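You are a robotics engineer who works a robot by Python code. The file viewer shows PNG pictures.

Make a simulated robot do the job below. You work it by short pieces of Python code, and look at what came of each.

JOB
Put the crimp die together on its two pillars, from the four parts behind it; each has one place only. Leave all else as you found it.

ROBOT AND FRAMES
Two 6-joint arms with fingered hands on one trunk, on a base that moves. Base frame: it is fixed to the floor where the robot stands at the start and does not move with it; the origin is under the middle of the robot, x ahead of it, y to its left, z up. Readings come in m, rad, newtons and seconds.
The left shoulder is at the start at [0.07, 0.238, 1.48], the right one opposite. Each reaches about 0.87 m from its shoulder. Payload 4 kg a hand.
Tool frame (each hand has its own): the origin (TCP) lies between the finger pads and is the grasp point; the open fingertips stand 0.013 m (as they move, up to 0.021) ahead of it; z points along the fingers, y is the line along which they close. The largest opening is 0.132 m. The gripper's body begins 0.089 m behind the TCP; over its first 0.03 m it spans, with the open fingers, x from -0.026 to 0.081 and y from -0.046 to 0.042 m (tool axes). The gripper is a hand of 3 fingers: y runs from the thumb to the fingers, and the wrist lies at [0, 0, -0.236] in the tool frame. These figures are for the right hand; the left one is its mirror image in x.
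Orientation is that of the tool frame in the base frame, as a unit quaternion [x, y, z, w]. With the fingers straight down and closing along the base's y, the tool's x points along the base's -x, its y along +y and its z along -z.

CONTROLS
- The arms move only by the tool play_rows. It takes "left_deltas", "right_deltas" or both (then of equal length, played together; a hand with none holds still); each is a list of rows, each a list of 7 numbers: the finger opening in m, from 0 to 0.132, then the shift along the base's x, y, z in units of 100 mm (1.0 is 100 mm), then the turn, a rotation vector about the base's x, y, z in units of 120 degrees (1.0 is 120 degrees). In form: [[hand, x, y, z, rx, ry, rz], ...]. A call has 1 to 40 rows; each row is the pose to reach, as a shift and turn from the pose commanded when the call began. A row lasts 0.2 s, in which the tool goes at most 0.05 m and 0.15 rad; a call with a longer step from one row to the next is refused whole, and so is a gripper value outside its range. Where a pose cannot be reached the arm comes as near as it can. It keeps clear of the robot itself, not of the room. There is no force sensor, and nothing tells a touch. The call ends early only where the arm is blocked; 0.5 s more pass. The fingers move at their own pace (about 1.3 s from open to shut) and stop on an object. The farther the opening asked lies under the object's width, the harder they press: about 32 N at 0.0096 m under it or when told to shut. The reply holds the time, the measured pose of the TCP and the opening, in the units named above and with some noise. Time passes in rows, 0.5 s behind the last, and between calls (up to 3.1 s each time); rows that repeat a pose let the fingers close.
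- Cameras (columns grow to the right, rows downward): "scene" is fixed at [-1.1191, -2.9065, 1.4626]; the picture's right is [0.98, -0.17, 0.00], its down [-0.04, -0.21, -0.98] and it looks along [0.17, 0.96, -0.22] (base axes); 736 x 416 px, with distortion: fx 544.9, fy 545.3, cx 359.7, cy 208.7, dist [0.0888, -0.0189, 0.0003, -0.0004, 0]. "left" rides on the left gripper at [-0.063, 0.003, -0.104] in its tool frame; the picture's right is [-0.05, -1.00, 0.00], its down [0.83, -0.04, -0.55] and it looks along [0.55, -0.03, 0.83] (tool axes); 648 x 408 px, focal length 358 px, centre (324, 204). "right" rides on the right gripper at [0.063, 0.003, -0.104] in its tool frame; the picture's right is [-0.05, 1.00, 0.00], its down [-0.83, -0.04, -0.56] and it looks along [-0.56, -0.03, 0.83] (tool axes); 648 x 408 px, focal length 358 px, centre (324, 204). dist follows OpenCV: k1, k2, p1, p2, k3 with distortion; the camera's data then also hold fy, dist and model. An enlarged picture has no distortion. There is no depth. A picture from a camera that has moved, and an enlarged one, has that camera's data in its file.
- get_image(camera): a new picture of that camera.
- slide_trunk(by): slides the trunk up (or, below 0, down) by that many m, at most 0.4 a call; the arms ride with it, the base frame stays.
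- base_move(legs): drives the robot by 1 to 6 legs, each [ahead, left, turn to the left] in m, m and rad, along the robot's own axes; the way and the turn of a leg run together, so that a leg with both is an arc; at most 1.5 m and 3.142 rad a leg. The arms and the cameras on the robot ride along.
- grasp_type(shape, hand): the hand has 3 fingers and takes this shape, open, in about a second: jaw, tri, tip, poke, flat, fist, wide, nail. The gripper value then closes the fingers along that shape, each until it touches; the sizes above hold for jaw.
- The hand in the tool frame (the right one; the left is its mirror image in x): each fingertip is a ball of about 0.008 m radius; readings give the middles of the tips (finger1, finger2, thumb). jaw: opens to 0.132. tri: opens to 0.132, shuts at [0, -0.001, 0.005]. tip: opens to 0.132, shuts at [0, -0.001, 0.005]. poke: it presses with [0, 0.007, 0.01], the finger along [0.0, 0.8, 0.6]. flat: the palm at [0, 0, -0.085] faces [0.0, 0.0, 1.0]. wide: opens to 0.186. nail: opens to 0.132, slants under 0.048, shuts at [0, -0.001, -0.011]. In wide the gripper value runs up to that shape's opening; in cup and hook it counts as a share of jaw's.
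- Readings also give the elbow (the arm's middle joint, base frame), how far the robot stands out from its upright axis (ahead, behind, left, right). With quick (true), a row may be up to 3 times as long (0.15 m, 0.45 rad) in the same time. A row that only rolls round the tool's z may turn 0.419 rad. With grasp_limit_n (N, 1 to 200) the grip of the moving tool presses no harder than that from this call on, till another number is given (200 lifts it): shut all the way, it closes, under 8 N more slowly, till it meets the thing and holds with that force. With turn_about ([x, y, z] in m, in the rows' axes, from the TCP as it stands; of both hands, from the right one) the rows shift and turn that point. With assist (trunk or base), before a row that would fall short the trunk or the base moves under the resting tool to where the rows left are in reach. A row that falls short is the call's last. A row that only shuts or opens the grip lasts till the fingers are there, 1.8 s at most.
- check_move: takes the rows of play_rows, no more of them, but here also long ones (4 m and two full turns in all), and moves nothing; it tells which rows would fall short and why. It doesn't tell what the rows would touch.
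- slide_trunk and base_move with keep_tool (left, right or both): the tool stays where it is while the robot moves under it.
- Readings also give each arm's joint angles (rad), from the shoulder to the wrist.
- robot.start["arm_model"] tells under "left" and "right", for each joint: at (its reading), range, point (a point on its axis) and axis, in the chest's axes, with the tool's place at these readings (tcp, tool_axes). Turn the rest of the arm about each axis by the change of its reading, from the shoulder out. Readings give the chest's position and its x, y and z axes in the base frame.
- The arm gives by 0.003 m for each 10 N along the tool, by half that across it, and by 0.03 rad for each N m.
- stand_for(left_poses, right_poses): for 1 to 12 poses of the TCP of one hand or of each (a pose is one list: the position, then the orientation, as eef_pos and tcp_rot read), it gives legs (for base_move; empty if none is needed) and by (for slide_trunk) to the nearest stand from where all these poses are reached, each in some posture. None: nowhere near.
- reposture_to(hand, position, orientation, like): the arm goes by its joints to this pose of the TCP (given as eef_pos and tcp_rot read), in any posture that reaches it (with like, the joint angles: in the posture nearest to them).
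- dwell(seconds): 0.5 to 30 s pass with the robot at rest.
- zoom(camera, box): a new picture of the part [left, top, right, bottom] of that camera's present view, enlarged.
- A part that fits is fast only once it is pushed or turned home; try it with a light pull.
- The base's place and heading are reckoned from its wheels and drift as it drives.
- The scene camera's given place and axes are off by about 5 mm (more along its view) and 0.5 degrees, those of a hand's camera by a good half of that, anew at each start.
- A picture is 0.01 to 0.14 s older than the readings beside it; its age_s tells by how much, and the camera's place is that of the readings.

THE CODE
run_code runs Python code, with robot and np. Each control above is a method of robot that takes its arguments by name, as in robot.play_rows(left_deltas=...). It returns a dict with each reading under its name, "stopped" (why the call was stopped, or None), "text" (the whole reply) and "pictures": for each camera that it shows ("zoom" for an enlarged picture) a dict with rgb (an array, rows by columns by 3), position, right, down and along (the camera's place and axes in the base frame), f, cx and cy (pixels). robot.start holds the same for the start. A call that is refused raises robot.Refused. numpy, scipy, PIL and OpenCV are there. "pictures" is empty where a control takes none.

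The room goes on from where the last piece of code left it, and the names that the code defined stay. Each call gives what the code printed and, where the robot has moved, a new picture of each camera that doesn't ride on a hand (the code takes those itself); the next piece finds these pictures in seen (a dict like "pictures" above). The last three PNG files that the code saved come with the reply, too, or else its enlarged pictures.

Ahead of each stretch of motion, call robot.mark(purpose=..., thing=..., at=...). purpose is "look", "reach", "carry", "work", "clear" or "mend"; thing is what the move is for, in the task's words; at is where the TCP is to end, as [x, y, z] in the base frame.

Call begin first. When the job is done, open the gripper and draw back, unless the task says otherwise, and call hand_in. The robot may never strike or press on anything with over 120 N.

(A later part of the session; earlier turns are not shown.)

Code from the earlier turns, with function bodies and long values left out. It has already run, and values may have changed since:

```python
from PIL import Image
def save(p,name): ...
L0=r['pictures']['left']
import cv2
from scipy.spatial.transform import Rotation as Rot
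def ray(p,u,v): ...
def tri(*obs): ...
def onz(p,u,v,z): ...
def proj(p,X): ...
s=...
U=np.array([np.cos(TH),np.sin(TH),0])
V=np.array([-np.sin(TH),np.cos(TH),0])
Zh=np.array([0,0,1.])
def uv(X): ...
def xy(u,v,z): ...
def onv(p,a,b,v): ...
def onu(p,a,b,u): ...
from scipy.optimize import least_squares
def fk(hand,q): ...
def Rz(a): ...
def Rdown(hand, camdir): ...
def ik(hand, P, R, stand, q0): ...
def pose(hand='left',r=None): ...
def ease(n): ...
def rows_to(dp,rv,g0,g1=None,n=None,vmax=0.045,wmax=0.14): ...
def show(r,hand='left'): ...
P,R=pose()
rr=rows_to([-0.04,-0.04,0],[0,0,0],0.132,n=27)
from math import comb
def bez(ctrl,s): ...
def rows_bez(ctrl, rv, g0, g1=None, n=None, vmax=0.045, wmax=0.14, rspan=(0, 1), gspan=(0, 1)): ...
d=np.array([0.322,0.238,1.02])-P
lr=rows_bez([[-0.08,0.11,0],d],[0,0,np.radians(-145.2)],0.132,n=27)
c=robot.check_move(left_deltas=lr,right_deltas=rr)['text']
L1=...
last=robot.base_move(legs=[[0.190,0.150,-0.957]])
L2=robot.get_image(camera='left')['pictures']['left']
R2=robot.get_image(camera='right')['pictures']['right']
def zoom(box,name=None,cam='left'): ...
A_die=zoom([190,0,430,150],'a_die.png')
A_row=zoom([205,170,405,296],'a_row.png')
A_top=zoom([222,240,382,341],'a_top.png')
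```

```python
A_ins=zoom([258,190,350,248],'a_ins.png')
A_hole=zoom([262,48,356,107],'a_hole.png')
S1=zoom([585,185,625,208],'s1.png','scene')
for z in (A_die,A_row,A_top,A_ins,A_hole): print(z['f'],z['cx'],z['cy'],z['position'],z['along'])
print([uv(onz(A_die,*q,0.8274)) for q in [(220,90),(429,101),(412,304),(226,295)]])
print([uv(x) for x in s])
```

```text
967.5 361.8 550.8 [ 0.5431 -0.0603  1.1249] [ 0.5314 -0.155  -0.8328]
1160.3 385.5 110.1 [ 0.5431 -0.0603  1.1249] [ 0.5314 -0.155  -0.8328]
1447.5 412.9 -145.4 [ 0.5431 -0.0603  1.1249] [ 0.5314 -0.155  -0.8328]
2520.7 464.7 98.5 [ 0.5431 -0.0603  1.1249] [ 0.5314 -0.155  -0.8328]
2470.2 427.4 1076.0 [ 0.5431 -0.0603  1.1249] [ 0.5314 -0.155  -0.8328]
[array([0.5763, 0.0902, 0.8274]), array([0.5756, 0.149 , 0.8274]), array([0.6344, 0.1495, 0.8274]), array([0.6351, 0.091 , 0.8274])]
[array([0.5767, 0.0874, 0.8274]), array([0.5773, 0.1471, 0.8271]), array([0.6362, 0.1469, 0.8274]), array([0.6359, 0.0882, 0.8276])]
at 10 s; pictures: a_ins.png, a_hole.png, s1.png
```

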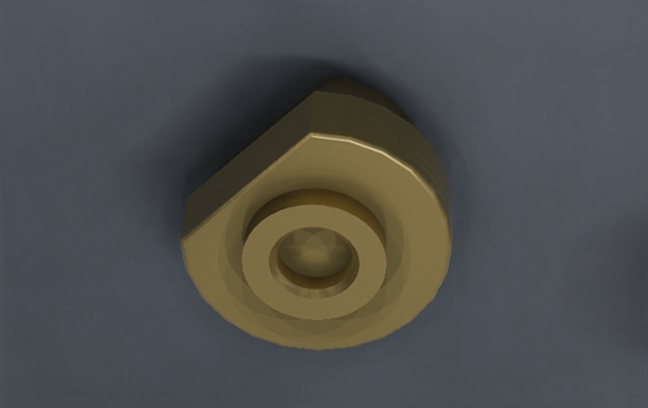

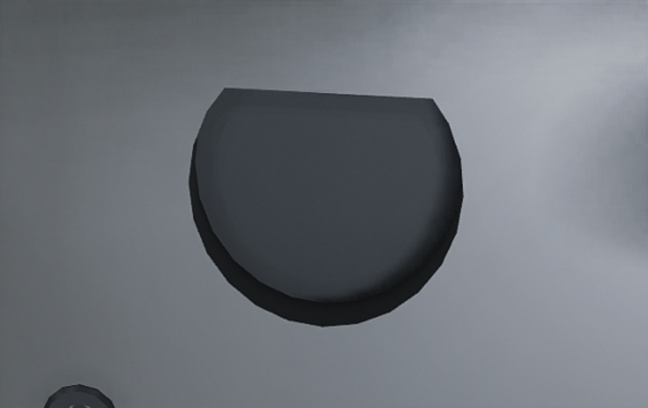

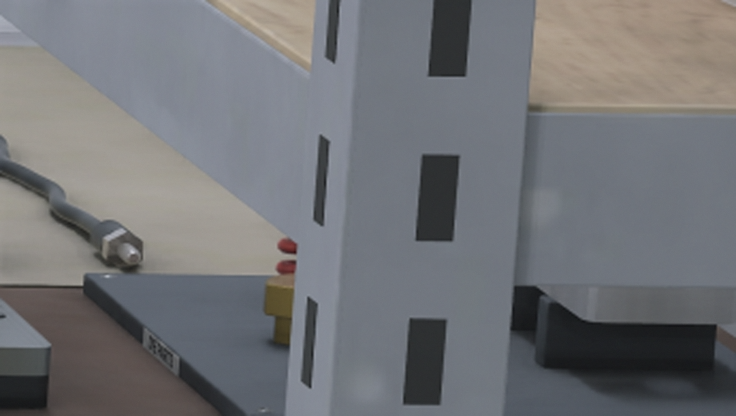

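```python
def vert(p,top,bot,zb):
    B=onz(p,*bot,zb); o,d=ray(p,*top); t=np.linalg.norm((B-o)[:2])/np.linalg.norm(d[:2]); return (o+t*d)[2]-zb
print('flange thickness',vert(A_ins,(313,133),(316,91),0.816))
for zt in (0.826,0.83):
    a=uv(onz(A_ins,311,133,zt));b=uv(onz(A_ins,181,243,zt)); print('flat',a,b,np.linalg.norm(a-b),np.degrees(np.arctan2(*(b-a)[[1,0]])))
    pts=np.array([uv(onz(A_ins,*q,zt)) for q in [(311,133),(181,243),(451,240),(315,350),(400,155),(225,320),(415,310)]])
    sol=least_squares(lambda x:np.linalg.norm(pts[:,:2]-x[:2],axis=1)-x[2],[0.75,0.12,0.02]); print('flange',sol.x,sol.fun)
def circ(p,px,z):
    pts=np.array([uv(onz(p,*q,z)) for q in px])
    sol=least_squares(lambda x:np.linalg.norm(pts[:,:2]-x[:2],axis=1)-x[2],[*pts[:,:2].mean(0),0.01]); return sol.x
print('pocket',circ(A_hole,[(224,88),(433,99),(463,195),(189,180),(325,326),(222,282),(420,288)],0.8274),uv(onz(A_hole,224,88,.8274)),uv(onz(A_hole,433,99,.8274)))
print('pocket floor',vert(A_hole,(325,326),(328,301),0.817))
for z in (0.84,0.85):
  print('blue top',circ(A_row,[(39,208),(124,215),(80,176),(82,248)],z),'red top',circ(A_row,[(502,262),(598,268),(550,230),(550,302)],z))
print('blue base',uv(onz(A_row,106,105,0.806)),'red base',uv(onz(A_row,535,157,0.806)))
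for z in (0.84,0.85):
  print('plate',[uv(onz(A_top,*q,z)) for q in [(50,175),(603,193),(586,315),(64,297)]],circ(A_top,[(84,238),(165,242),(125,214),(125,266)],z),circ(A_top,[(496,253),(558,256),(527,234),(527,275)],z))
print('stand',uv(onz(A_top,221,67,0.806)),uv(onz(A_top,449,76,0.806)))
print('tray',[uv(onz(L2,*q,0.806)) for q in [(183,164),(431,173),(403,303),(205,297)]])
print('pillar tops',circ(A_die,[(47,268),(106,271),(77,240),(77,299)],0.888),circ(A_die,[(507,300),(587,303),(547,262),(547,340)],0.898))
print('pillar feet',uv(onz(A_die,135,170,0.8274)),uv(onz(A_die,508,180,0.8274)))
```

```text
flange thickness 0.010901519959276906
flat [0.737  0.1178 0.826 ] [0.7579 0.0992 0.826 ] 0.02802638719708686 -41.74424397290825
flange [0.7567 0.1189 0.02  ] [-0.0003 -0.0002  0.0002  0.0004  0.0004  0.0002 -0.0007]
flat [0.7343 0.1179 0.83  ] [0.7549 0.0995 0.83  ] 0.027651326813050936 -41.744243972908336
flange [0.7537 0.119  0.0197] [-0.0003 -0.0002  0.0002  0.0003  0.0004  0.0002 -0.0006]
pocket [0.6055 0.1199 0.016 ] [0.5949 0.1079 0.8274] [0.5947 0.1318 0.8274]
pocket floor 0.010305005872914164
blue top [0.7649 0.0463 0.0138] red top [0.778  0.1958 0.0156]
blue top [0.7567 0.0491 0.0134] red top [0.7694 0.1934 0.015 ]
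blue base [0.7466 0.0484 0.806 ] red base [0.7589 0.1921 0.806 ]
plate [array([0.833 , 0.0451, 0.84  ]), array([0.8307, 0.199 , 0.84  ]), array([0.8826, 0.2009, 0.84  ]), array([0.884 , 0.0453, 0.84  ])] [0.8583 0.0644 0.0113] [0.8572 0.1804 0.0089]
plate [array([0.8224, 0.048 , 0.85  ]), array([0.8202, 0.1965, 0.85  ]), array([0.8703, 0.1983, 0.85  ]), array([0.8716, 0.0482, 0.85  ])] [0.8468 0.0666 0.0109] [0.8458 0.1786 0.0086]
stand [0.821  0.0888 0.806 ] [0.8205 0.1557 0.806 ]
tray [array([ 0.7039, -0.0026,  0.806 ]), array([0.6988, 0.246 , 0.806 ]), array([0.892 , 0.2531, 0.806 ]), array([ 0.8963, -0.0042,  0.806 ])]
pillar tops [0.6099 0.0617 0.0073] [0.6075 0.1766 0.0097]
pillar feet [0.5993 0.065  0.8274] [0.5954 0.1743 0.8274]
at 10 s; pictures: none, as the robot has not moved
```

```python
def camdir(R): 
    c=-R[:,0]; return np.degrees(np.arctan2(c@V,c@U))
def go(target,cd,g0,g1=None,via=None,n=None,turn=None,Rt=None,check=True,**kw):
    global last
    P,R=pose(); T=xy(*target); Rt=Rdown('left',cd) if Rt is None else Rt
    rv=Rot.from_matrix(Rt@R.T).as_rotvec()
    if turn is not None and np.sign(rv[2])!=np.sign(turn): rv=rv-2*np.pi*rv/np.linalg.norm(rv)
    ctrl=[xy(*w)-P for w in (via or [])]+[T-P]
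    pk={k:kw.pop(k) for k in ('grasp_limit_n','assist') if k in kw}
    rows=rows_bez(ctrl,rv,g0,g1,n=n,**kw)
    if check:
        c=robot.check_move(left_deltas=rows)['text']
        if not c.startswith('every row'): print('NOT MOVED:',c); return None
    last=robot.play_rows(left_deltas=rows,**pk); 
    P,R=pose(); print(len(rows),'rows; t',last['time'],'stopped',last['stopped'],'uvz',uv(P),'c',round(camdir(R),2),'tool z',uv(R[:,2]),'grip',last['left_grip_width'],'tips',last['left_fingertips'],'q',last['left_joint angles'],'chest z',last['chest position'][2])
    return last
def snap(name=None):
    p=robot.get_image(camera='left')['pictures']['left']
    if name: save(p,name)
    return p
def zoom_at(X,w,name=None,ref=None):
    ref=ref or snap(); c=proj(ref,X); h=w*408/648
    l=np.clip(c[0]-w/2,0,648-w); t=np.clip(c[1]-h/2,0,408-h)
    return zoom([l,t,l+w,t+h],name)
# detailed pictures from this first view, for later triangulation
A_blue=zoom_at(xy(0.76,0.047,0.83),108); A_red=zoom_at(xy(0.772,0.194,0.83),108)
A_b1=zoom_at(xy(0.85,0.066,0.845),108); A_b2=zoom_at(xy(0.85,0.179,0.845),108); A_sh=zoom_at(xy(0.85,0.122,0.87),108)
A_p1=zoom_at(xy(0.607,0.063,0.87),108); A_p2=zoom_at(xy(0.607,0.176,0.87),108)
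A_c=[zoom_at(xy(*q,0.806),108) for q in [(0.71,0.005),(0.706,0.24),(0.885,0.245),(0.889,0.003)]]
A_mid=zoom_at(xy(0.606,0.12,0.827),150)
A_th=zoom([480,150,620,238]); A_fi=zoom([30,105,190,206])
stA=last
robot.mark(purpose='reach',thing='brass die insert',at=list(xy(0.757,0.119,0.905)))
go((0.757,0.119,0.905),138.3,0.132,0.07,via=[(0.72,0.121,0.98)],n=10)
L3=snap('l3.png'); stB=last
B_ins=zoom_at(xy(0.757,0.119,0.82),130,'b_ins.png')
```

```text
10 rows; t 12.8 stopped None uvz [0.7564 0.1207 0.9045] c 138.46 tool z [-0.0036  0.0027 -1.    ] grip 0.0694 tips [[-0.012, 0.0421, 0.0056], [0.0119, 0.0422, 0.005], [0.0004, -0.0433, 0.0048]] q [0.145, 0.208, 0.0, 1.419, 0.204, -1.567, -1.73] chest z 1.4795
at 13 s; pictures: scene, l3.png, b_ins.png
```

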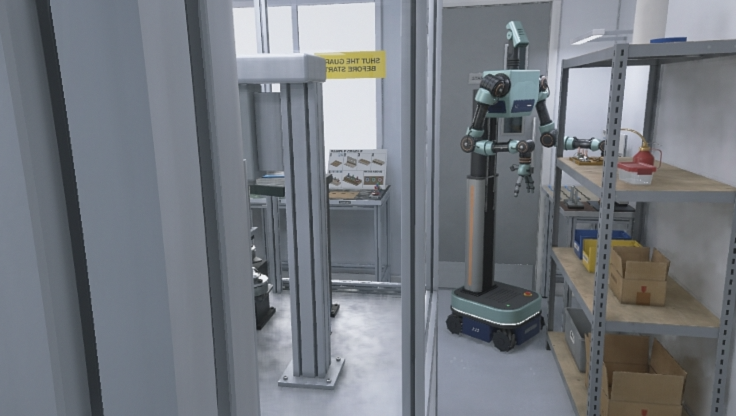

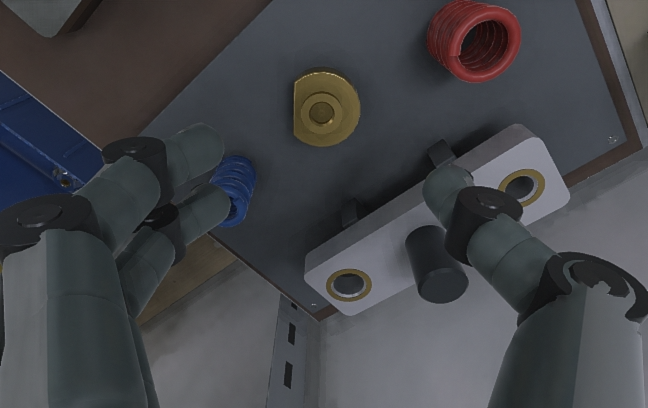

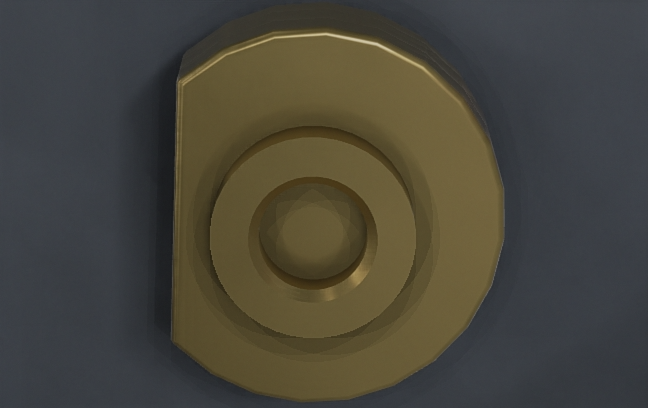

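```python
B_b1=zoom([296,251,404,319]); B_b2=zoom([468,153,576,221]); B_sh=zoom([386,240,494,308]); B_red=zoom([405,0,545,88])
B_c2=zoom([540,105,648,173]); B_c3=zoom([262,268,370,336]); B_blue=zoom([170,150,300,232]); B_die=zoom([0,0,130,82])
def mosaic(ps,name,cols=2):
    ims=[p['rgb'] if isinstance(p,dict) else p for p in ps]
    while len(ims)%cols: ims.append(np.zeros_like(ims[0]))
    Image.fromarray(np.vstack([np.hstack(ims[i:i+cols]) for i in range(0,len(ims),cols)])).save(name)
mosaic([A_b1,B_b1,A_b2,B_b2],'m1.png'); mosaic([A_sh,B_sh,A_red,B_red],'m2.png'); mosaic([A_c[2],B_c2,A_c[3],B_c3],'m3.png')
```

```text
at 13 s; pictures: m1.png, m2.png, m3.png
```

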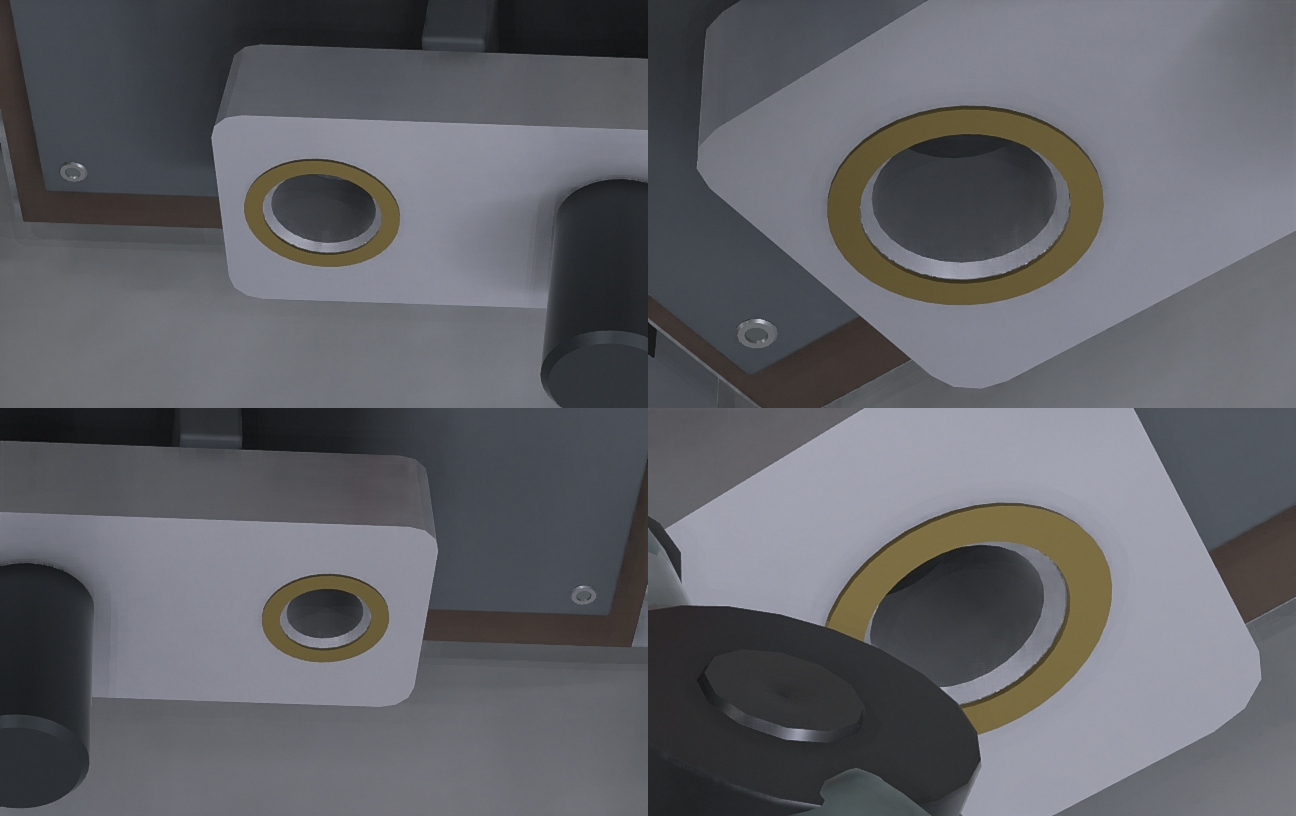

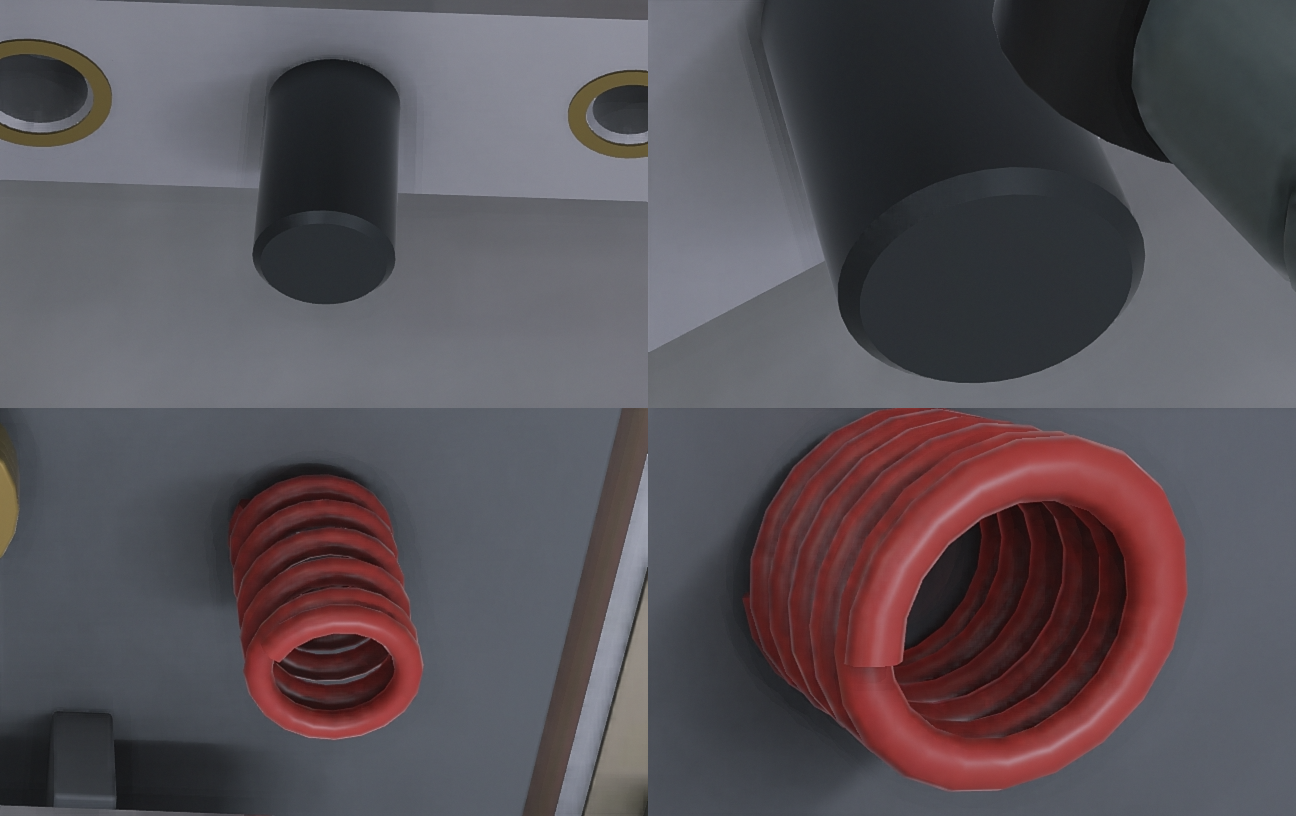

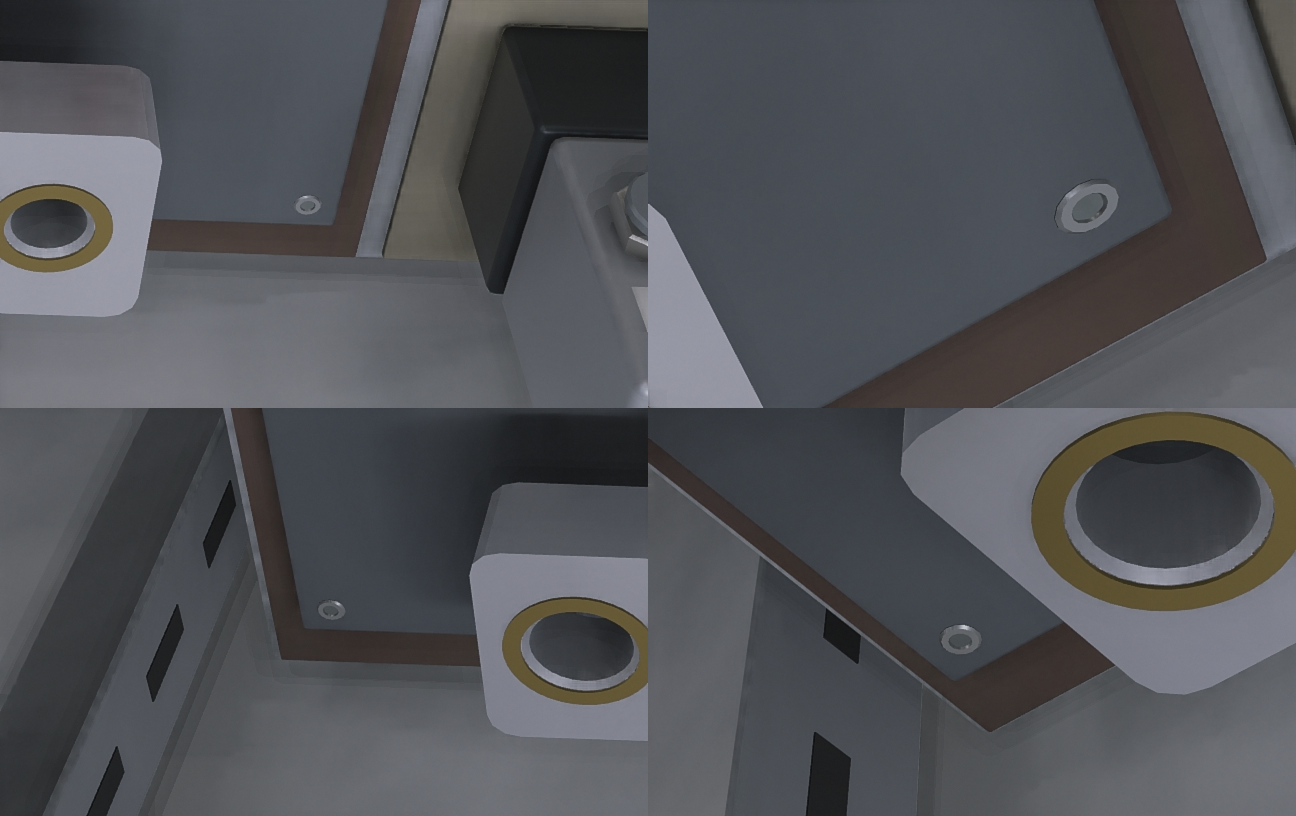

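```python
from scipy import ndimage as ndi
def camR(p):
    M=np.array([p['right'],p['down'],p['along']]).T; u_,_,vt=np.linalg.svd(M); return u_@vt
for p,r in [(L0,robot.start),(L2,stA),(L3,stB)]:
    P,R=pose('left',r); print(R.T@(p['position']-P),(R.T@camR(p)).T.ravel())
def edge_pts(p,curve,normals,half=5,sig=0.8,minmag=4,chan=None):
    img=p['rgb'].astype(float); out=[]
    ts=np.arange(-half,half+0.01,0.25)
    for c,nv in zip(curve,normals):
        tv=np.array([-nv[1],nv[0]]); prof=0
        if not(half+2<c[0]<img.shape[1]-half-2 and half+2<c[1]<img.shape[0]-half-2): continue
        for o in (-1.5,0,1.5):
            xs=c[0]+ts*nv[0]+o*tv[0]-0.5; ys=c[1]+ts*nv[1]+o*tv[1]-0.5
            prof=prof+np.array([ndi.map_coordinates(img[:,:,k],[ys,xs],order=1) for k in range(3)])/3
        if chan is not None: prof=(np.array(chan)@prof)[None]
        g=np.linalg.norm(ndi.gaussian_filter1d(prof,sig*4,axis=1,order=1),axis=0)*4
        i=np.argmax(g)
        if g[i]<minmag or i<2 or i>len(ts)-3: continue
        out.append(c+ts[i]*nv)
    return np.array(out)
def circle_edges(p,px,z,arc=None,half=5,n=72,it=2,**kw):
    c=circ(p,px,z)
    for k in range(it):
        a=np.linspace(0,2*np.pi,n,endpoint=False)
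        cur=np.array([proj(p,xy(c[0]+c[2]*np.cos(t),c[1]+c[2]*np.sin(t),z)) for t in a])
        tg_=np.roll(cur,-1,0)-np.roll(cur,1,0); nv=np.c_[tg_[:,1],-tg_[:,0]]; nv/=np.linalg.norm(nv,axis=1)[:,None]
        if arc is not None:
            m=cur.mean(0); ang=np.degrees(np.arctan2(cur[:,1]-m[1],cur[:,0]-m[0]))   # picture angle, 90 = down
            arcs=arc if isinstance(arc[0],(tuple,list)) else [arc]
            keep=np.any([((ang-b[0])%360)<=((b[1]-b[0])%360) for b in arcs],axis=0); cur=cur[keep]; nv=nv[keep]
        e=edge_pts(p,cur,nv,half=half if k==0 else min(half,3),**kw)
        pts=np.array([uv(onz(p,*q,z)) for q in e])[:,:2]
        sc=np.linalg.norm(xy(c[0],c[1],z)-p['position'])/p['f']
        sol=least_squares(lambda x:(np.linalg.norm(pts-x[:2],axis=1)-x[2])/sc,c,loss='cauchy',f_scale=0.7,x_scale=1e-3); c=sol.x
    return e[np.abs(sol.fun)<1.5],c
def draw(p,*sets):
    im=p['rgb'].copy()
    for e,col in zip(sets,[(0,255,0),(255,0,255),(0,255,255),(255,255,0),(255,128,0),(255,255,255)]*3):
        for q in e: cv2.circle(im,(int(round((q[0]-0.5)*16)),int(round((q[1]-0.5)*16))),16,col,-1,cv2.LINE_AA,4)
    return im
OBS=[]  # (view, name, picture, pixels)
def addc(view,name,p,px,z,**kw):
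    e,c=circle_edges(p,px,z,**kw); OBS.append((view,name,p,e)); print(view,name,len(e),c); return draw(p,e)
ims=[addc('A','b1',A_b1,[(244,208),(400,217),(320,160),(325,267)],0.85,chan=[1,0,-1]),
addc('B','b1',B_b1,[(179,206),(456,203),(320,107),(315,305)],0.85,chan=[1,0,-1]),
addc('A','b2',A_b2,[(262,210),(389,208),(327,167),(324,254)],0.85,chan=[1,0,-1]),
addc('B','b2',B_b2,[(464,182),(360,96),(182,212),(332,326),(250,131),(430,270)],0.85,arc=(190,80),chan=[1,0,-1]),
addc('A','boss',A_ins,[(242,260),(386,262),(314,205),(314,319)],0.83,minmag=1),
addc('B','boss',B_ins,[(210,236),(415,238),(312,137),(312,338)],0.83,minmag=1),
addc('A','sh',A_sh,[(261,262),(388,264),(324,223),(324,304)],0.89,minmag=0.7,half=3),
addc('B','sh',B_sh,[(212,300),(484,262),(370,194),(325,383)],0.89,minmag=0.7,half=4)]
mosaic(ims[:4],'m1.png'); mosaic(ims[4:],'m2.png')
```

```text
[-0.0604  0.0039 -0.105 ] [-0.0497 -0.9988 -0.0029  0.8328 -0.0398 -0.5521  0.5513 -0.0298  0.8338]
[-0.0638  0.0043 -0.1046] [-0.0533 -0.9986  0.      0.8327 -0.0445 -0.5519  0.5511 -0.0294  0.8339]
[-0.0622  0.0045 -0.1043] [-0.0517 -0.9987 -0.0005  0.8284 -0.0426 -0.5585  0.5577 -0.0293  0.8295]
A b1 72 [0.8472 0.0667 0.0145]
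B b1 61 [0.8485 0.0657 0.0146]
A b2 72 [0.846  0.1786 0.012 ]
B b2 46 [0.8471 0.1776 0.0122]
A boss 72 [0.7574 0.1191 0.0106]
B boss 72 [0.7567 0.1175 0.0107]
A sh 67 [0.8408 0.1227 0.0107]
B sh 68 [0.8426 0.1231 0.0106]
at 13 s; pictures: m1.png, m2.png
```

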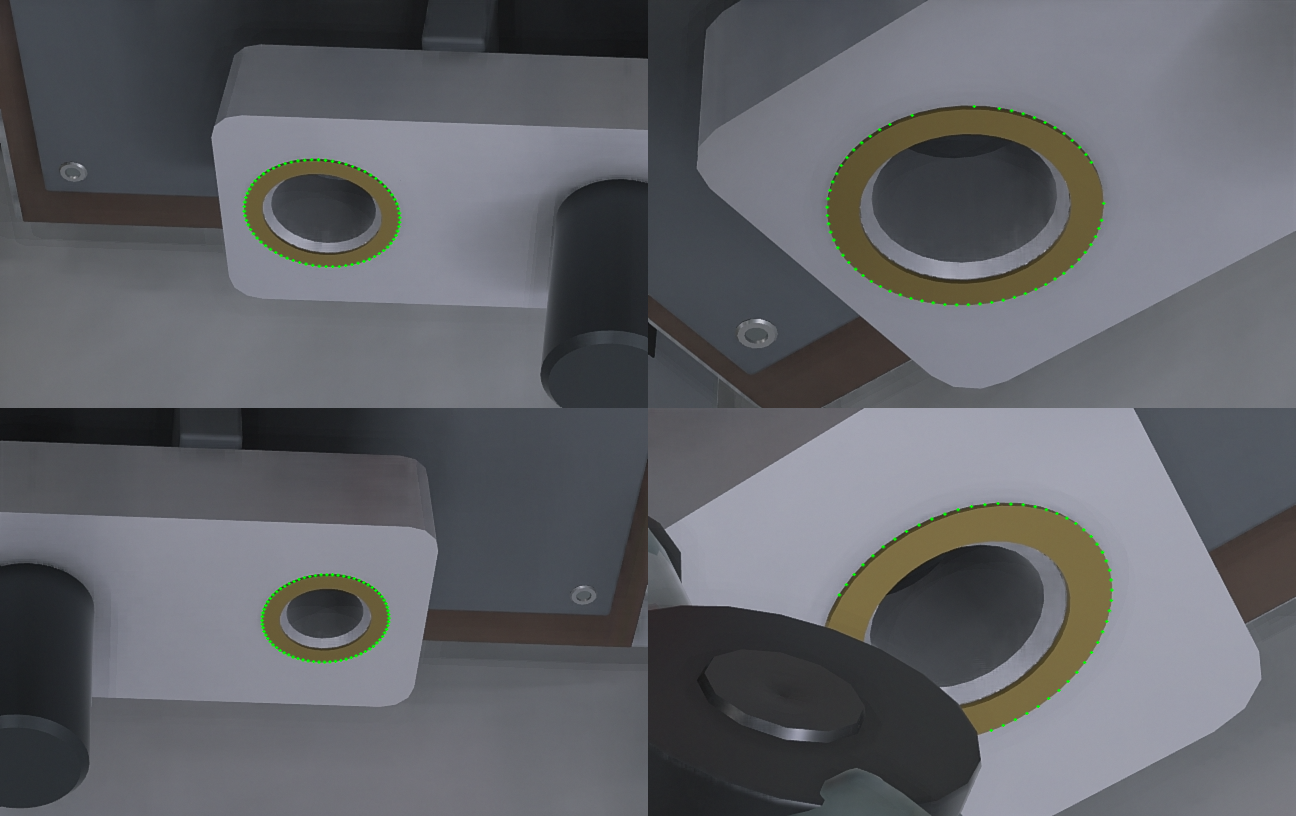

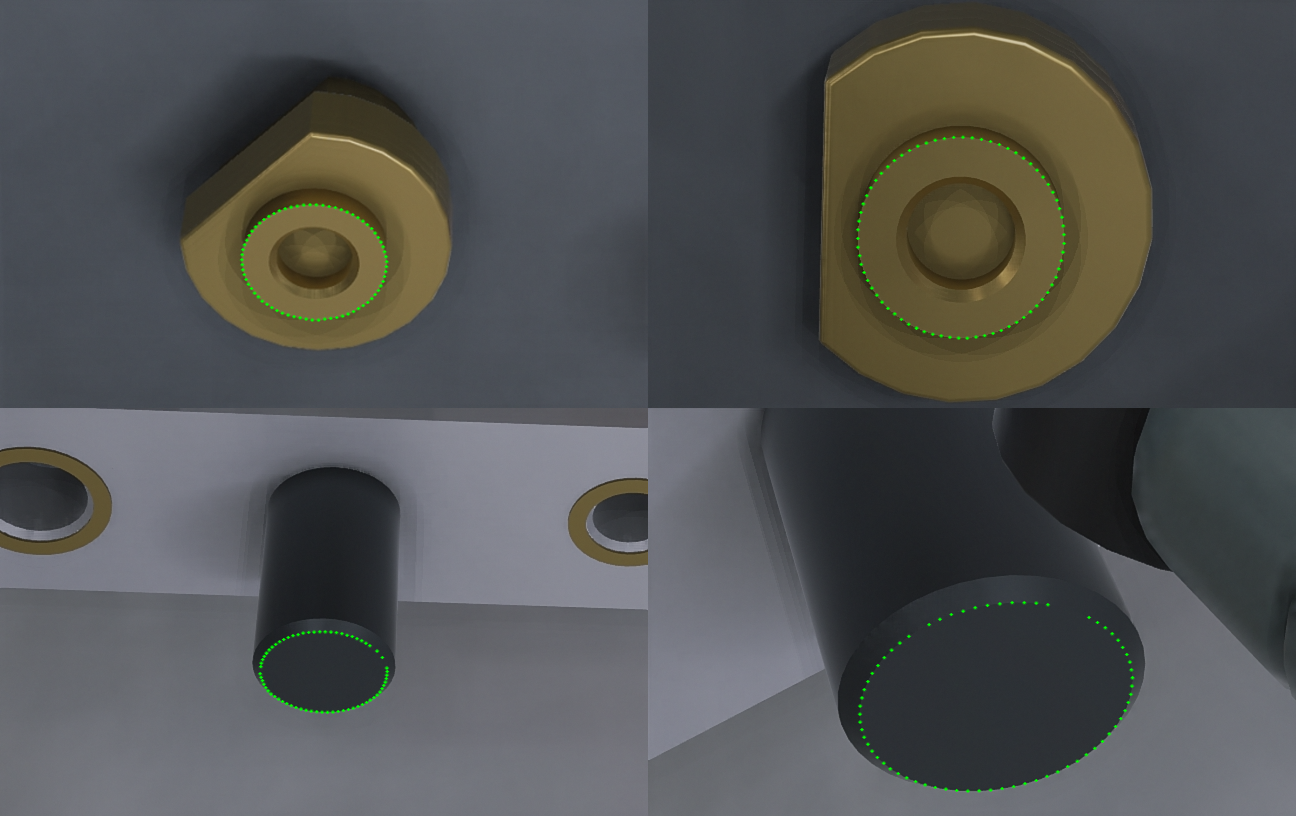

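```python
MP=np.array([-0.063,0.0035,-0.1043])
MR=camR({'right':np.array([-0.0516,-0.9987,-0.001]),'down':np.array([0.8313,-0.0423,-0.5542]),'along':np.array([0.5534,-0.0295,0.8324])})
def tool_of(p):
    R=camR(p)@MR.T; return p['position']-R@MP,R
for p in (L0,L1,L2,L3):
    P,R=tool_of(p); print(P,uv(P),camdir(R),uv(R[:,2]))
PTS=[('A','r2',A_c[2],(307.5,205)),('B','r2',B_c2,(439,206.5)),('A','r3',A_c[3],(331,201.5)),('B','r3',B_c3,(313,232)),
     ('A','k2',A_c[2],(356,256.5)),('B','k2',B_c2,(619,260)),('A','k3',A_c[3],(281.5,251)),('B','k3',B_c3,(342,324))]
INIT={'b1':[0.848,0.066,0.85,0.0145],'b2':[0.847,0.178,0.85,0.012],'boss':[0.757,0.118,0.83,0.0106],'sh':[0.842,0.123,0.89,0.0106],
      'r2':[0.885,0.245,0.806],'r3':[0.889,0.003,0.806],'k2':[0.91,0.25,0.8],'k3':[0.91,-0.01,0.8]}
def corr(p,m,dv=None):
    Rc=camR(p); pos=p['position']+Rc@MR.T@m[:3]; Rc=Rc@Rot.from_rotvec(m[3:6]).as_matrix()
    if dv is not None:
        pos=pos+dv[:3]; Rc=Rot.from_rotvec(dv[3:]).as_matrix()@Rc
    q=dict(p); q.update(position=pos,right=Rc[:,0],down=Rc[:,1],along=Rc[:,2]); return q
UVM=np.array([U,V,Zh])
def onz_many(p,e,z):
    e=np.atleast_2d(np.array(e,float)); d=p['along']+((e[:,0]-p['cx'])/p['f'])[:,None]*p['right']+((e[:,1]-p['cy'])/p['f'])[:,None]*p['down']
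    return (p['position']+d*((z-p['position'][2])/d[:,2])[:,None])@UVM.T
def BA(sp=0.0003,sr=0.001,extra=None,verbose=True):
    names=sorted({o[1] for o in OBS}|{o[1] for o in PTS}); views=sorted({o[0] for o in OBS}|{o[0] for o in PTS})
    x0=[0]*6+[0]*6*len(views); ix={}
    for nme in names: ix[nme]=slice(len(x0),len(x0)+len(INIT[nme])); x0+=list(INIT[nme])
    def un(x): return x[:6],{v:x[6+6*i:12+6*i] for i,v in enumerate(views)},{n:x[ix[n]] for n in names}
    def f(x,rep=False):
        m,dv,F=un(x); r=[m[:3]/0.0025,m[3:]/0.004]+[np.r_[d[:3]/sp,d[3:]/sr] for d in dv.values()]
        for v,n,p,e in OBS:
            c=F[n]; w=onz_many(corr(p,m,dv[v]),e,c[2]); dist=np.linalg.norm(xy(*c[:3])-p['position'])
            res=np.linalg.norm(w[:,:2]-c[:2],axis=1)-c[3]; r.append(res/(dist*0.0004)*np.sqrt(6/len(e)))
            if rep: print(v,n,'rms mm',round(1000*res.std(),3),end='; ')
        for v,n,p,q in PTS:
            res=(proj(corr(p,m,dv[v]),xy(*F[n][:3]))-q)/p['f']; r.append(res/0.0005)
            if rep: print(v,n,np.round(res*1000,2),end='; ')
        if extra: r.append(extra(m,dv,F))
        return np.concatenate(r)
    sol=least_squares(f,x0,x_scale=1e-3); m,dv,F=un(sol.x); sd=np.sqrt(np.diag(np.linalg.inv(sol.jac.T@sol.jac)))
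    if verbose:
        f(sol.x,True); print('\ncost',sol.cost,'mount',m*1000,'sd',sd[:6]*1000)
        for v in views: print(v,dv[v]*1000)
        for n in names: print(n,F[n],'sd mm',np.round(sd[ix[n]]*1000,2))
    return m,dv,F
M,DV,F=BA()
B_th=zoom([400,150,530,232]); B_fi=zoom([130,110,290,211])
ims=[]
for p,st in [(A_th,stA),(A_fi,stA),(B_th,stB),(B_fi,stB)]:
    P,R=tool_of(p); sets=[]
    for pp in (p,corr(p,M)):
        e=[]
        for tpos in st['left_fingertips']:
            X=P+R@np.array(tpos); d=X-pp['position']; dn=np.linalg.norm(d); d/=dn; a=np.cross(d,pp['down']);a/=np.linalg.norm(a);b=np.cross(d,a)
            e+=[proj(pp,X+0.008*(np.cos(t)*a+np.sin(t)*b)) for t in np.linspace(0,6.28,60)]
        sets.append(e)
    ims.append(draw(p,*sets))
mosaic(ims,'m1.png')
```

```text
[0.6116 0.0942 1.0264] [0.5435 0.2958 1.0264] 19.805772245050463 [-0.0007 -0.0021 -1.    ]
[0.3219 0.2399 1.0205] [0.2216 0.3347 1.0205] -125.27702602701399 [ 0.0047  0.001  -1.    ]
[ 0.6036 -0.0778  1.0205] [0.5943 0.1313 1.0205] -179.43880683453412 [-0.0007 -0.0009 -1.    ]
[ 0.7524 -0.1444  0.9048] [0.7568 0.119  0.9048] 138.47103652879954 [ 0.0001 -0.0009 -1.    ]
A b1 rms mm 0.066; B b1 rms mm 0.076; A b2 rms mm 0.068; B b2 rms mm 0.053; A boss rms mm 0.031; B boss rms mm 0.016; A sh rms mm 0.068; B sh rms mm 0.02; A r2 [0.04 0.02]; B r2 [-0.02  0.  ]; A r3 [-0.09  0.21]; B r3 [-0.01 -0.15]; A k2 [0.04 0.04]; B k2 [-0.02 -0.  ]; A k3 [-0.05  0.13]; B k3 [-0.01 -0.09]; 
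cost 7.853211372382325 mount [ 0.5979  0.6061  0.1985  2.7935 -3.6744 -2.4663] sd [1.2664 1.471  2.4993 1.8464 2.6262 3.3643]
A [ 0.0163 -0.0024  0.0234 -0.2003 -0.616  -0.139 ]
B [-0.014   0.0009 -0.0262  0.565   0.6501  0.1401]
b1 [0.8475 0.0648 0.8492 0.0146] sd mm [1.48 1.3  2.68 0.09]
b2 [0.8458 0.1766 0.8493 0.0121] sd mm [1.63 1.69 2.72 0.08]
boss [0.7548 0.1172 0.833  0.0105] sd mm [1.22 1.34 2.71 0.06]
k2 [0.9102 0.2562 0.7967] sd mm [2.55 2.14 3.25]
k3 [ 0.9126 -0.0131  0.7983] sd mm [1.84 1.41 2.83]
r2 [0.8831 0.2389 0.8067] sd mm [2.21 2.   3.09]
r3 [0.8866 0.0029 0.8067] sd mm [1.68 1.34 2.8 ]
sh [0.8467 0.1209 0.8848 0.0109] sd mm [1.65 1.48 2.67 0.08]
at 13 s; pictures: m1.png
```

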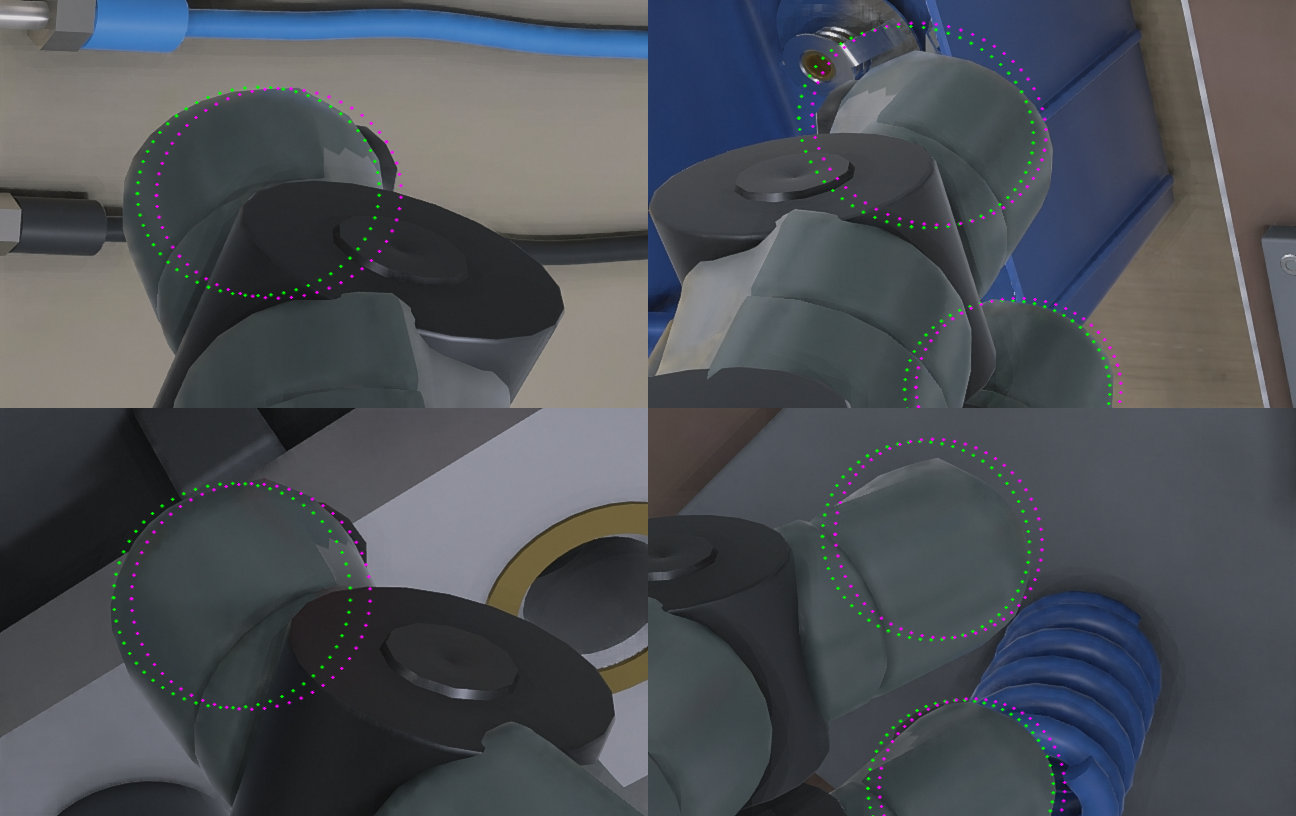

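```python
pB=corr(B_ins,M,DV['B'])
a,b=onz_many(pB,[(178,82),(173,338)],0.8285); print('flat',a,b,np.degrees(np.arctan2(*(b-a)[[1,0]])))
def pose(hand='left',r=None):
    if r is None and hand=='left': return tool_of(snap())
    r=r or last
    return np.array(r[hand+'_eef_pos']),Rot.from_quat(r[hand+'_tcp_rot']).as_matrix()
robot.mark(purpose='reach',thing='brass die insert',at=list(xy(0.7568,0.1192,0.8305)))
go((0.7568,0.1192,0.8305),138.5,0.07,0.05,n=5)
L4=snap('l4.png'); stC=last
C_ins=zoom_at(xy(0.7553,0.1175,0.828),240,'c_ins.png')
C_b1=zoom_at(xy(*F['b1'][:3]),108); C_sh=zoom_at(xy(*F['sh'][:3]),130); C_b2=zoom_at(xy(*F['b2'][:3]),108)
mosaic([C_b1,C_sh],'m1.png')
```

```text
flat [0.735  0.1159 0.8285] [0.755  0.0977 0.8285] -42.29020583720901
5 rows; t 14.1 stopped None uvz [0.7561 0.1202 0.8314] c 138.45 tool z [-0.0031  0.0003 -1.    ] grip 0.049 tips [[-0.0124, 0.0326, 0.0066], [0.0125, 0.0333, 0.0054], [0.0, -0.0336, 0.0037]] q [0.202, 0.168, 0.0, 1.11, 0.169, -1.321, -1.775] chest z 1.4795
at 14 s; pictures: scene, l4.png, c_ins.png, m1.png
```

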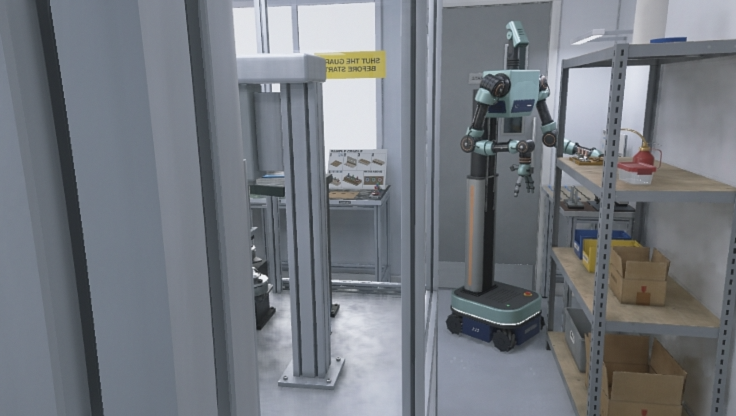

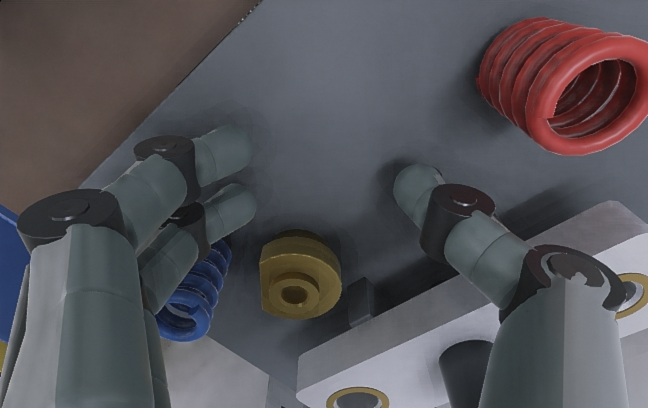

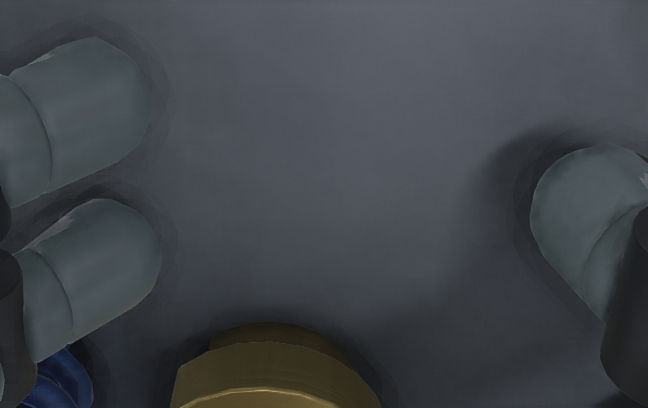

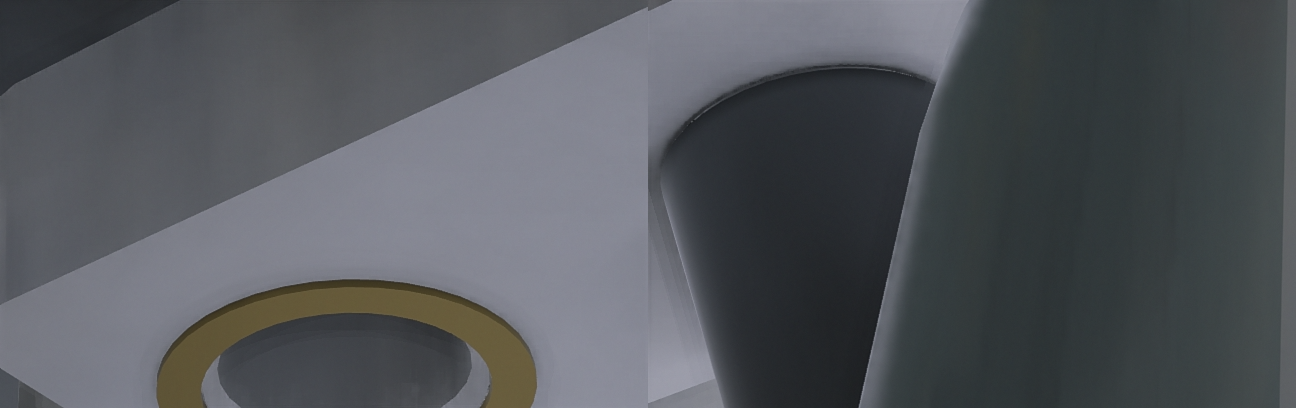

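```python
C_ins=zoom([236,226,386,321],'c_ins.png'); C_blue=zoom([130,235,300,342]); C_red=zoom([430,10,648,160])
mosaic([C_blue,C_red],'m1.png')
print(onz_many(corr(L4,M),[(293,295)],0.833))
print(last['text'])
```

```text
[[0.7867 0.0779 0.833 ]]
time: 14.1
left_eef_pos: [0.7518, -0.1431, 0.8316]
left_tcp_rot: [0.86, -0.51, -0.002, -0.001]
left_grip_width: 0.049
left_shape: jaw
left_fingertips: [[-0.0124, 0.0326, 0.0066], [0.0125, 0.0333, 0.0054], [0.0, -0.0336, 0.0037]]
left_joint angles: [0.202, 0.168, 0.0, 1.11, 0.169, -1.321, -1.775]
left_elbow: [0.5523, 0.0791, 1.1754]
right_eef_pos: [0.1942, -0.3267, 0.9401]
right_tcp_rot: [0.455, 0.891, 0.001, -0.001]
right_grip_width: 0.1319
right_shape: jaw
right_fingertips: [[0.0125, 0.0745, 0.0047], [-0.0123, 0.0743, 0.0048], [0.0, -0.0749, 0.0042]]
right_joint angles: [-0.431, 0.016, 0.0, 2.1, 0.016, -1.669, -1.562]
right_elbow: [0.0046, -0.0686, 1.1753]
left joints allow a turn about the tool's z of: [1.222, -4.712]
trunk travel left (down, up): [-0.925, 0.015]
robot x, y, heading: [0.2262, 0.042, -0.942]
stands out: [0.501, 0.269, 0.391, 0.326]
chest position: [0.2248, 0.0399, 1.4795]
chest axes: [[0.5864, -0.81, -0.0014], [0.81, 0.5864, -0.0003], [0.001, -0.001, 1.0]]
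at 14 s; pictures: c_ins.png, m1.png
```

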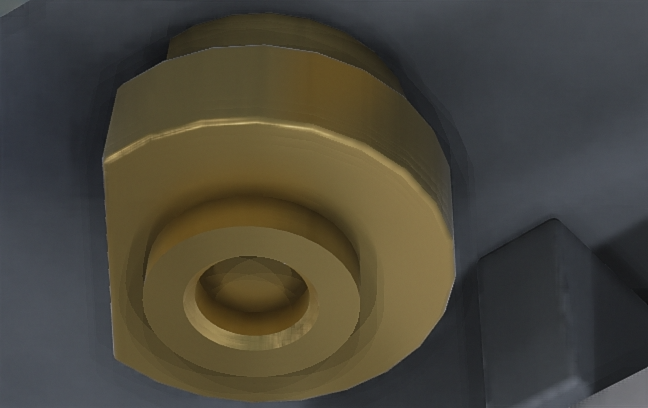

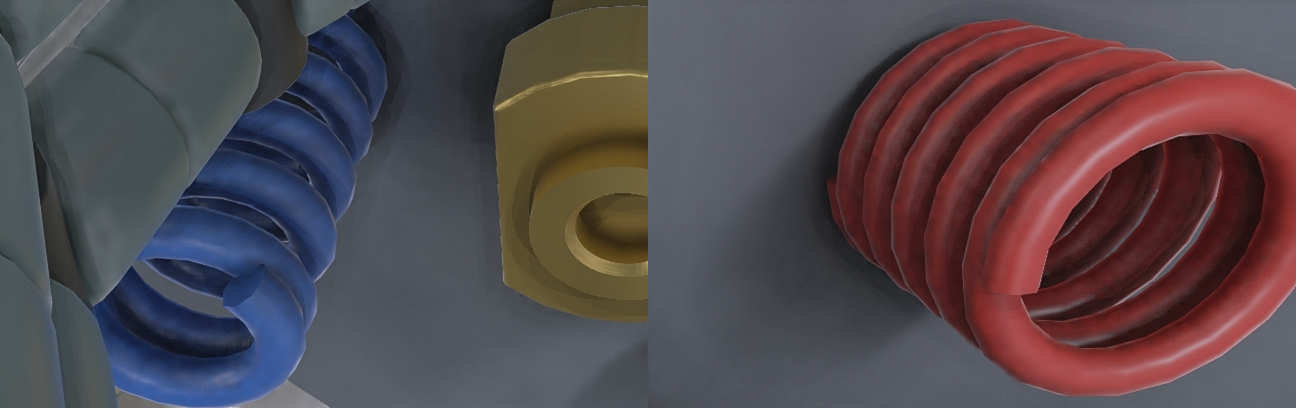

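```python
C_th=zoom([380,150,648,330]); C_fi=zoom([0,110,290,300])
mosaic([C_fi,C_th],'m1.png')
def ontool(p,px,x):
    P,R=tool_of(p); o,d=ray(corr(p,M),*px); o=R.T@(o-P); d=R.T@d
    return o+d*(x-o[0])/d[0]
for x in (-0.008,-0.011):
    print('thumb',x,'open',[ontool(L2,q,x) for q in [(566,202),(588,271)]],'.07',[ontool(L3,q,x) for q in [(492,203),(591,271)]],'.05',[ontool(L4,q,x) for q in [(466,199),(576,266)]])
    print('finger',x,'open',[ontool(L2,q,x-0.012) for q in [(66,149),(32,215)]],'.07',[ontool(L3,q,x-0.012) for q in [(131,148),(38,213)]],'.05',[ontool(L4,q,x-0.012) for q in [(163,146),(69,209)]])
im=addc('C','boss2',C_ins,[(143,295),(360,303),(252,226),(252,376)],0.833,minmag=0.7)
im2=addc('C','b1',C_b1,[(157,382),(536,380),(350,281),(220,310),(480,310)],0.849,arc=(185,355),chan=[1,0,-1])
mosaic([im,im2],'m2.png')
pc=corr(C_ins,M)
a,b=onz_many(pc,[(103,162),(114,357)],0.8285); print('flat',a,b,np.degrees(np.arctan2(*(b-a)[[1,0]])))
print('stand bar',onz_many(pc,[(480,260),(553,218)],0.806))
print('plate edge',onz_many(corr(L4,M),[(297,400),(627,233)],0.8487),onz_many(corr(L4,M),[(300,355),(608,200)],0.828))
for z in (0.843,0.848):
    print(z,'blue',circ(corr(A_row,M),[(39,208),(124,215),(80,176),(82,248)],z),circ(corr(C_blue,M),[(318,310),(225,407),(115,385),(280,388),(290,258)],z),
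     'red',circ(corr(A_red,M),[(244,260),(423,258),(333,197),(333,331)],z),circ(corr(B_red,M),[(538,160),(340,383),(193,262),(400,27),(470,310)],z))
```

```text
thumb -0.008 open [array([-0.008 , -0.0703, -0.0149]), array([-0.008 , -0.0585, -0.0445])] .07 [array([-0.008 , -0.0471, -0.0173]), array([-0.008 , -0.0592, -0.0444])] .05 [array([-0.008 , -0.04  , -0.0158]), array([-0.008 , -0.0566, -0.043 ])]
finger -0.008 open [array([-0.02  ,  0.0686, -0.0198]), array([-0.02  ,  0.058 , -0.0483])] .07 [array([-0.02  ,  0.0532, -0.0174]), array([-0.02  ,  0.0574, -0.0476])] .05 [array([-0.02  ,  0.0456, -0.0152]), array([-0.02  ,  0.0525, -0.0458])]
thumb -0.011 open [array([-0.011 , -0.0662, -0.0198]), array([-0.011 , -0.0551, -0.0478])] .07 [array([-0.011 , -0.0443, -0.0221]), array([-0.011 , -0.0557, -0.0477])] .05 [array([-0.011 , -0.0376, -0.0206]), array([-0.011 , -0.0533, -0.0463])]
finger -0.011 open [array([-0.023 ,  0.064 , -0.0257]), array([-0.023 ,  0.0542, -0.0523])] .07 [array([-0.023 ,  0.0497, -0.0235]), array([-0.023 ,  0.0536, -0.0516])] .05 [array([-0.023 ,  0.0427, -0.0215]), array([-0.023 ,  0.0491, -0.05  ])]
C boss2 71 [0.7886 0.0781 0.0105]
C b1 32 [0.848  0.0665 0.0145]
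flat [0.7682 0.0757 0.8285] [0.7884 0.0576 0.8285] -41.84936183820454
stand bar [[0.8201 0.0826 0.806 ]
 [0.8198 0.0933 0.806 ]]
plate edge [[0.8272 0.0463 0.8487]
 [0.8172 0.1883 0.8487]] [[0.825  0.0483 0.828 ]
 [0.8234 0.194  0.828 ]]
0.843 blue [0.7619 0.0454 0.0137] [0.7595 0.0415 0.0153] red [0.7741 0.1926 0.0153] [0.7718 0.1925 0.0154]
0.848 blue [0.7579 0.0468 0.0134] [0.7567 0.0478 0.0145] red [0.7698 0.1914 0.015 ] [0.7699 0.1914 0.0149]
at 14 s; pictures: m1.png, m2.png
```

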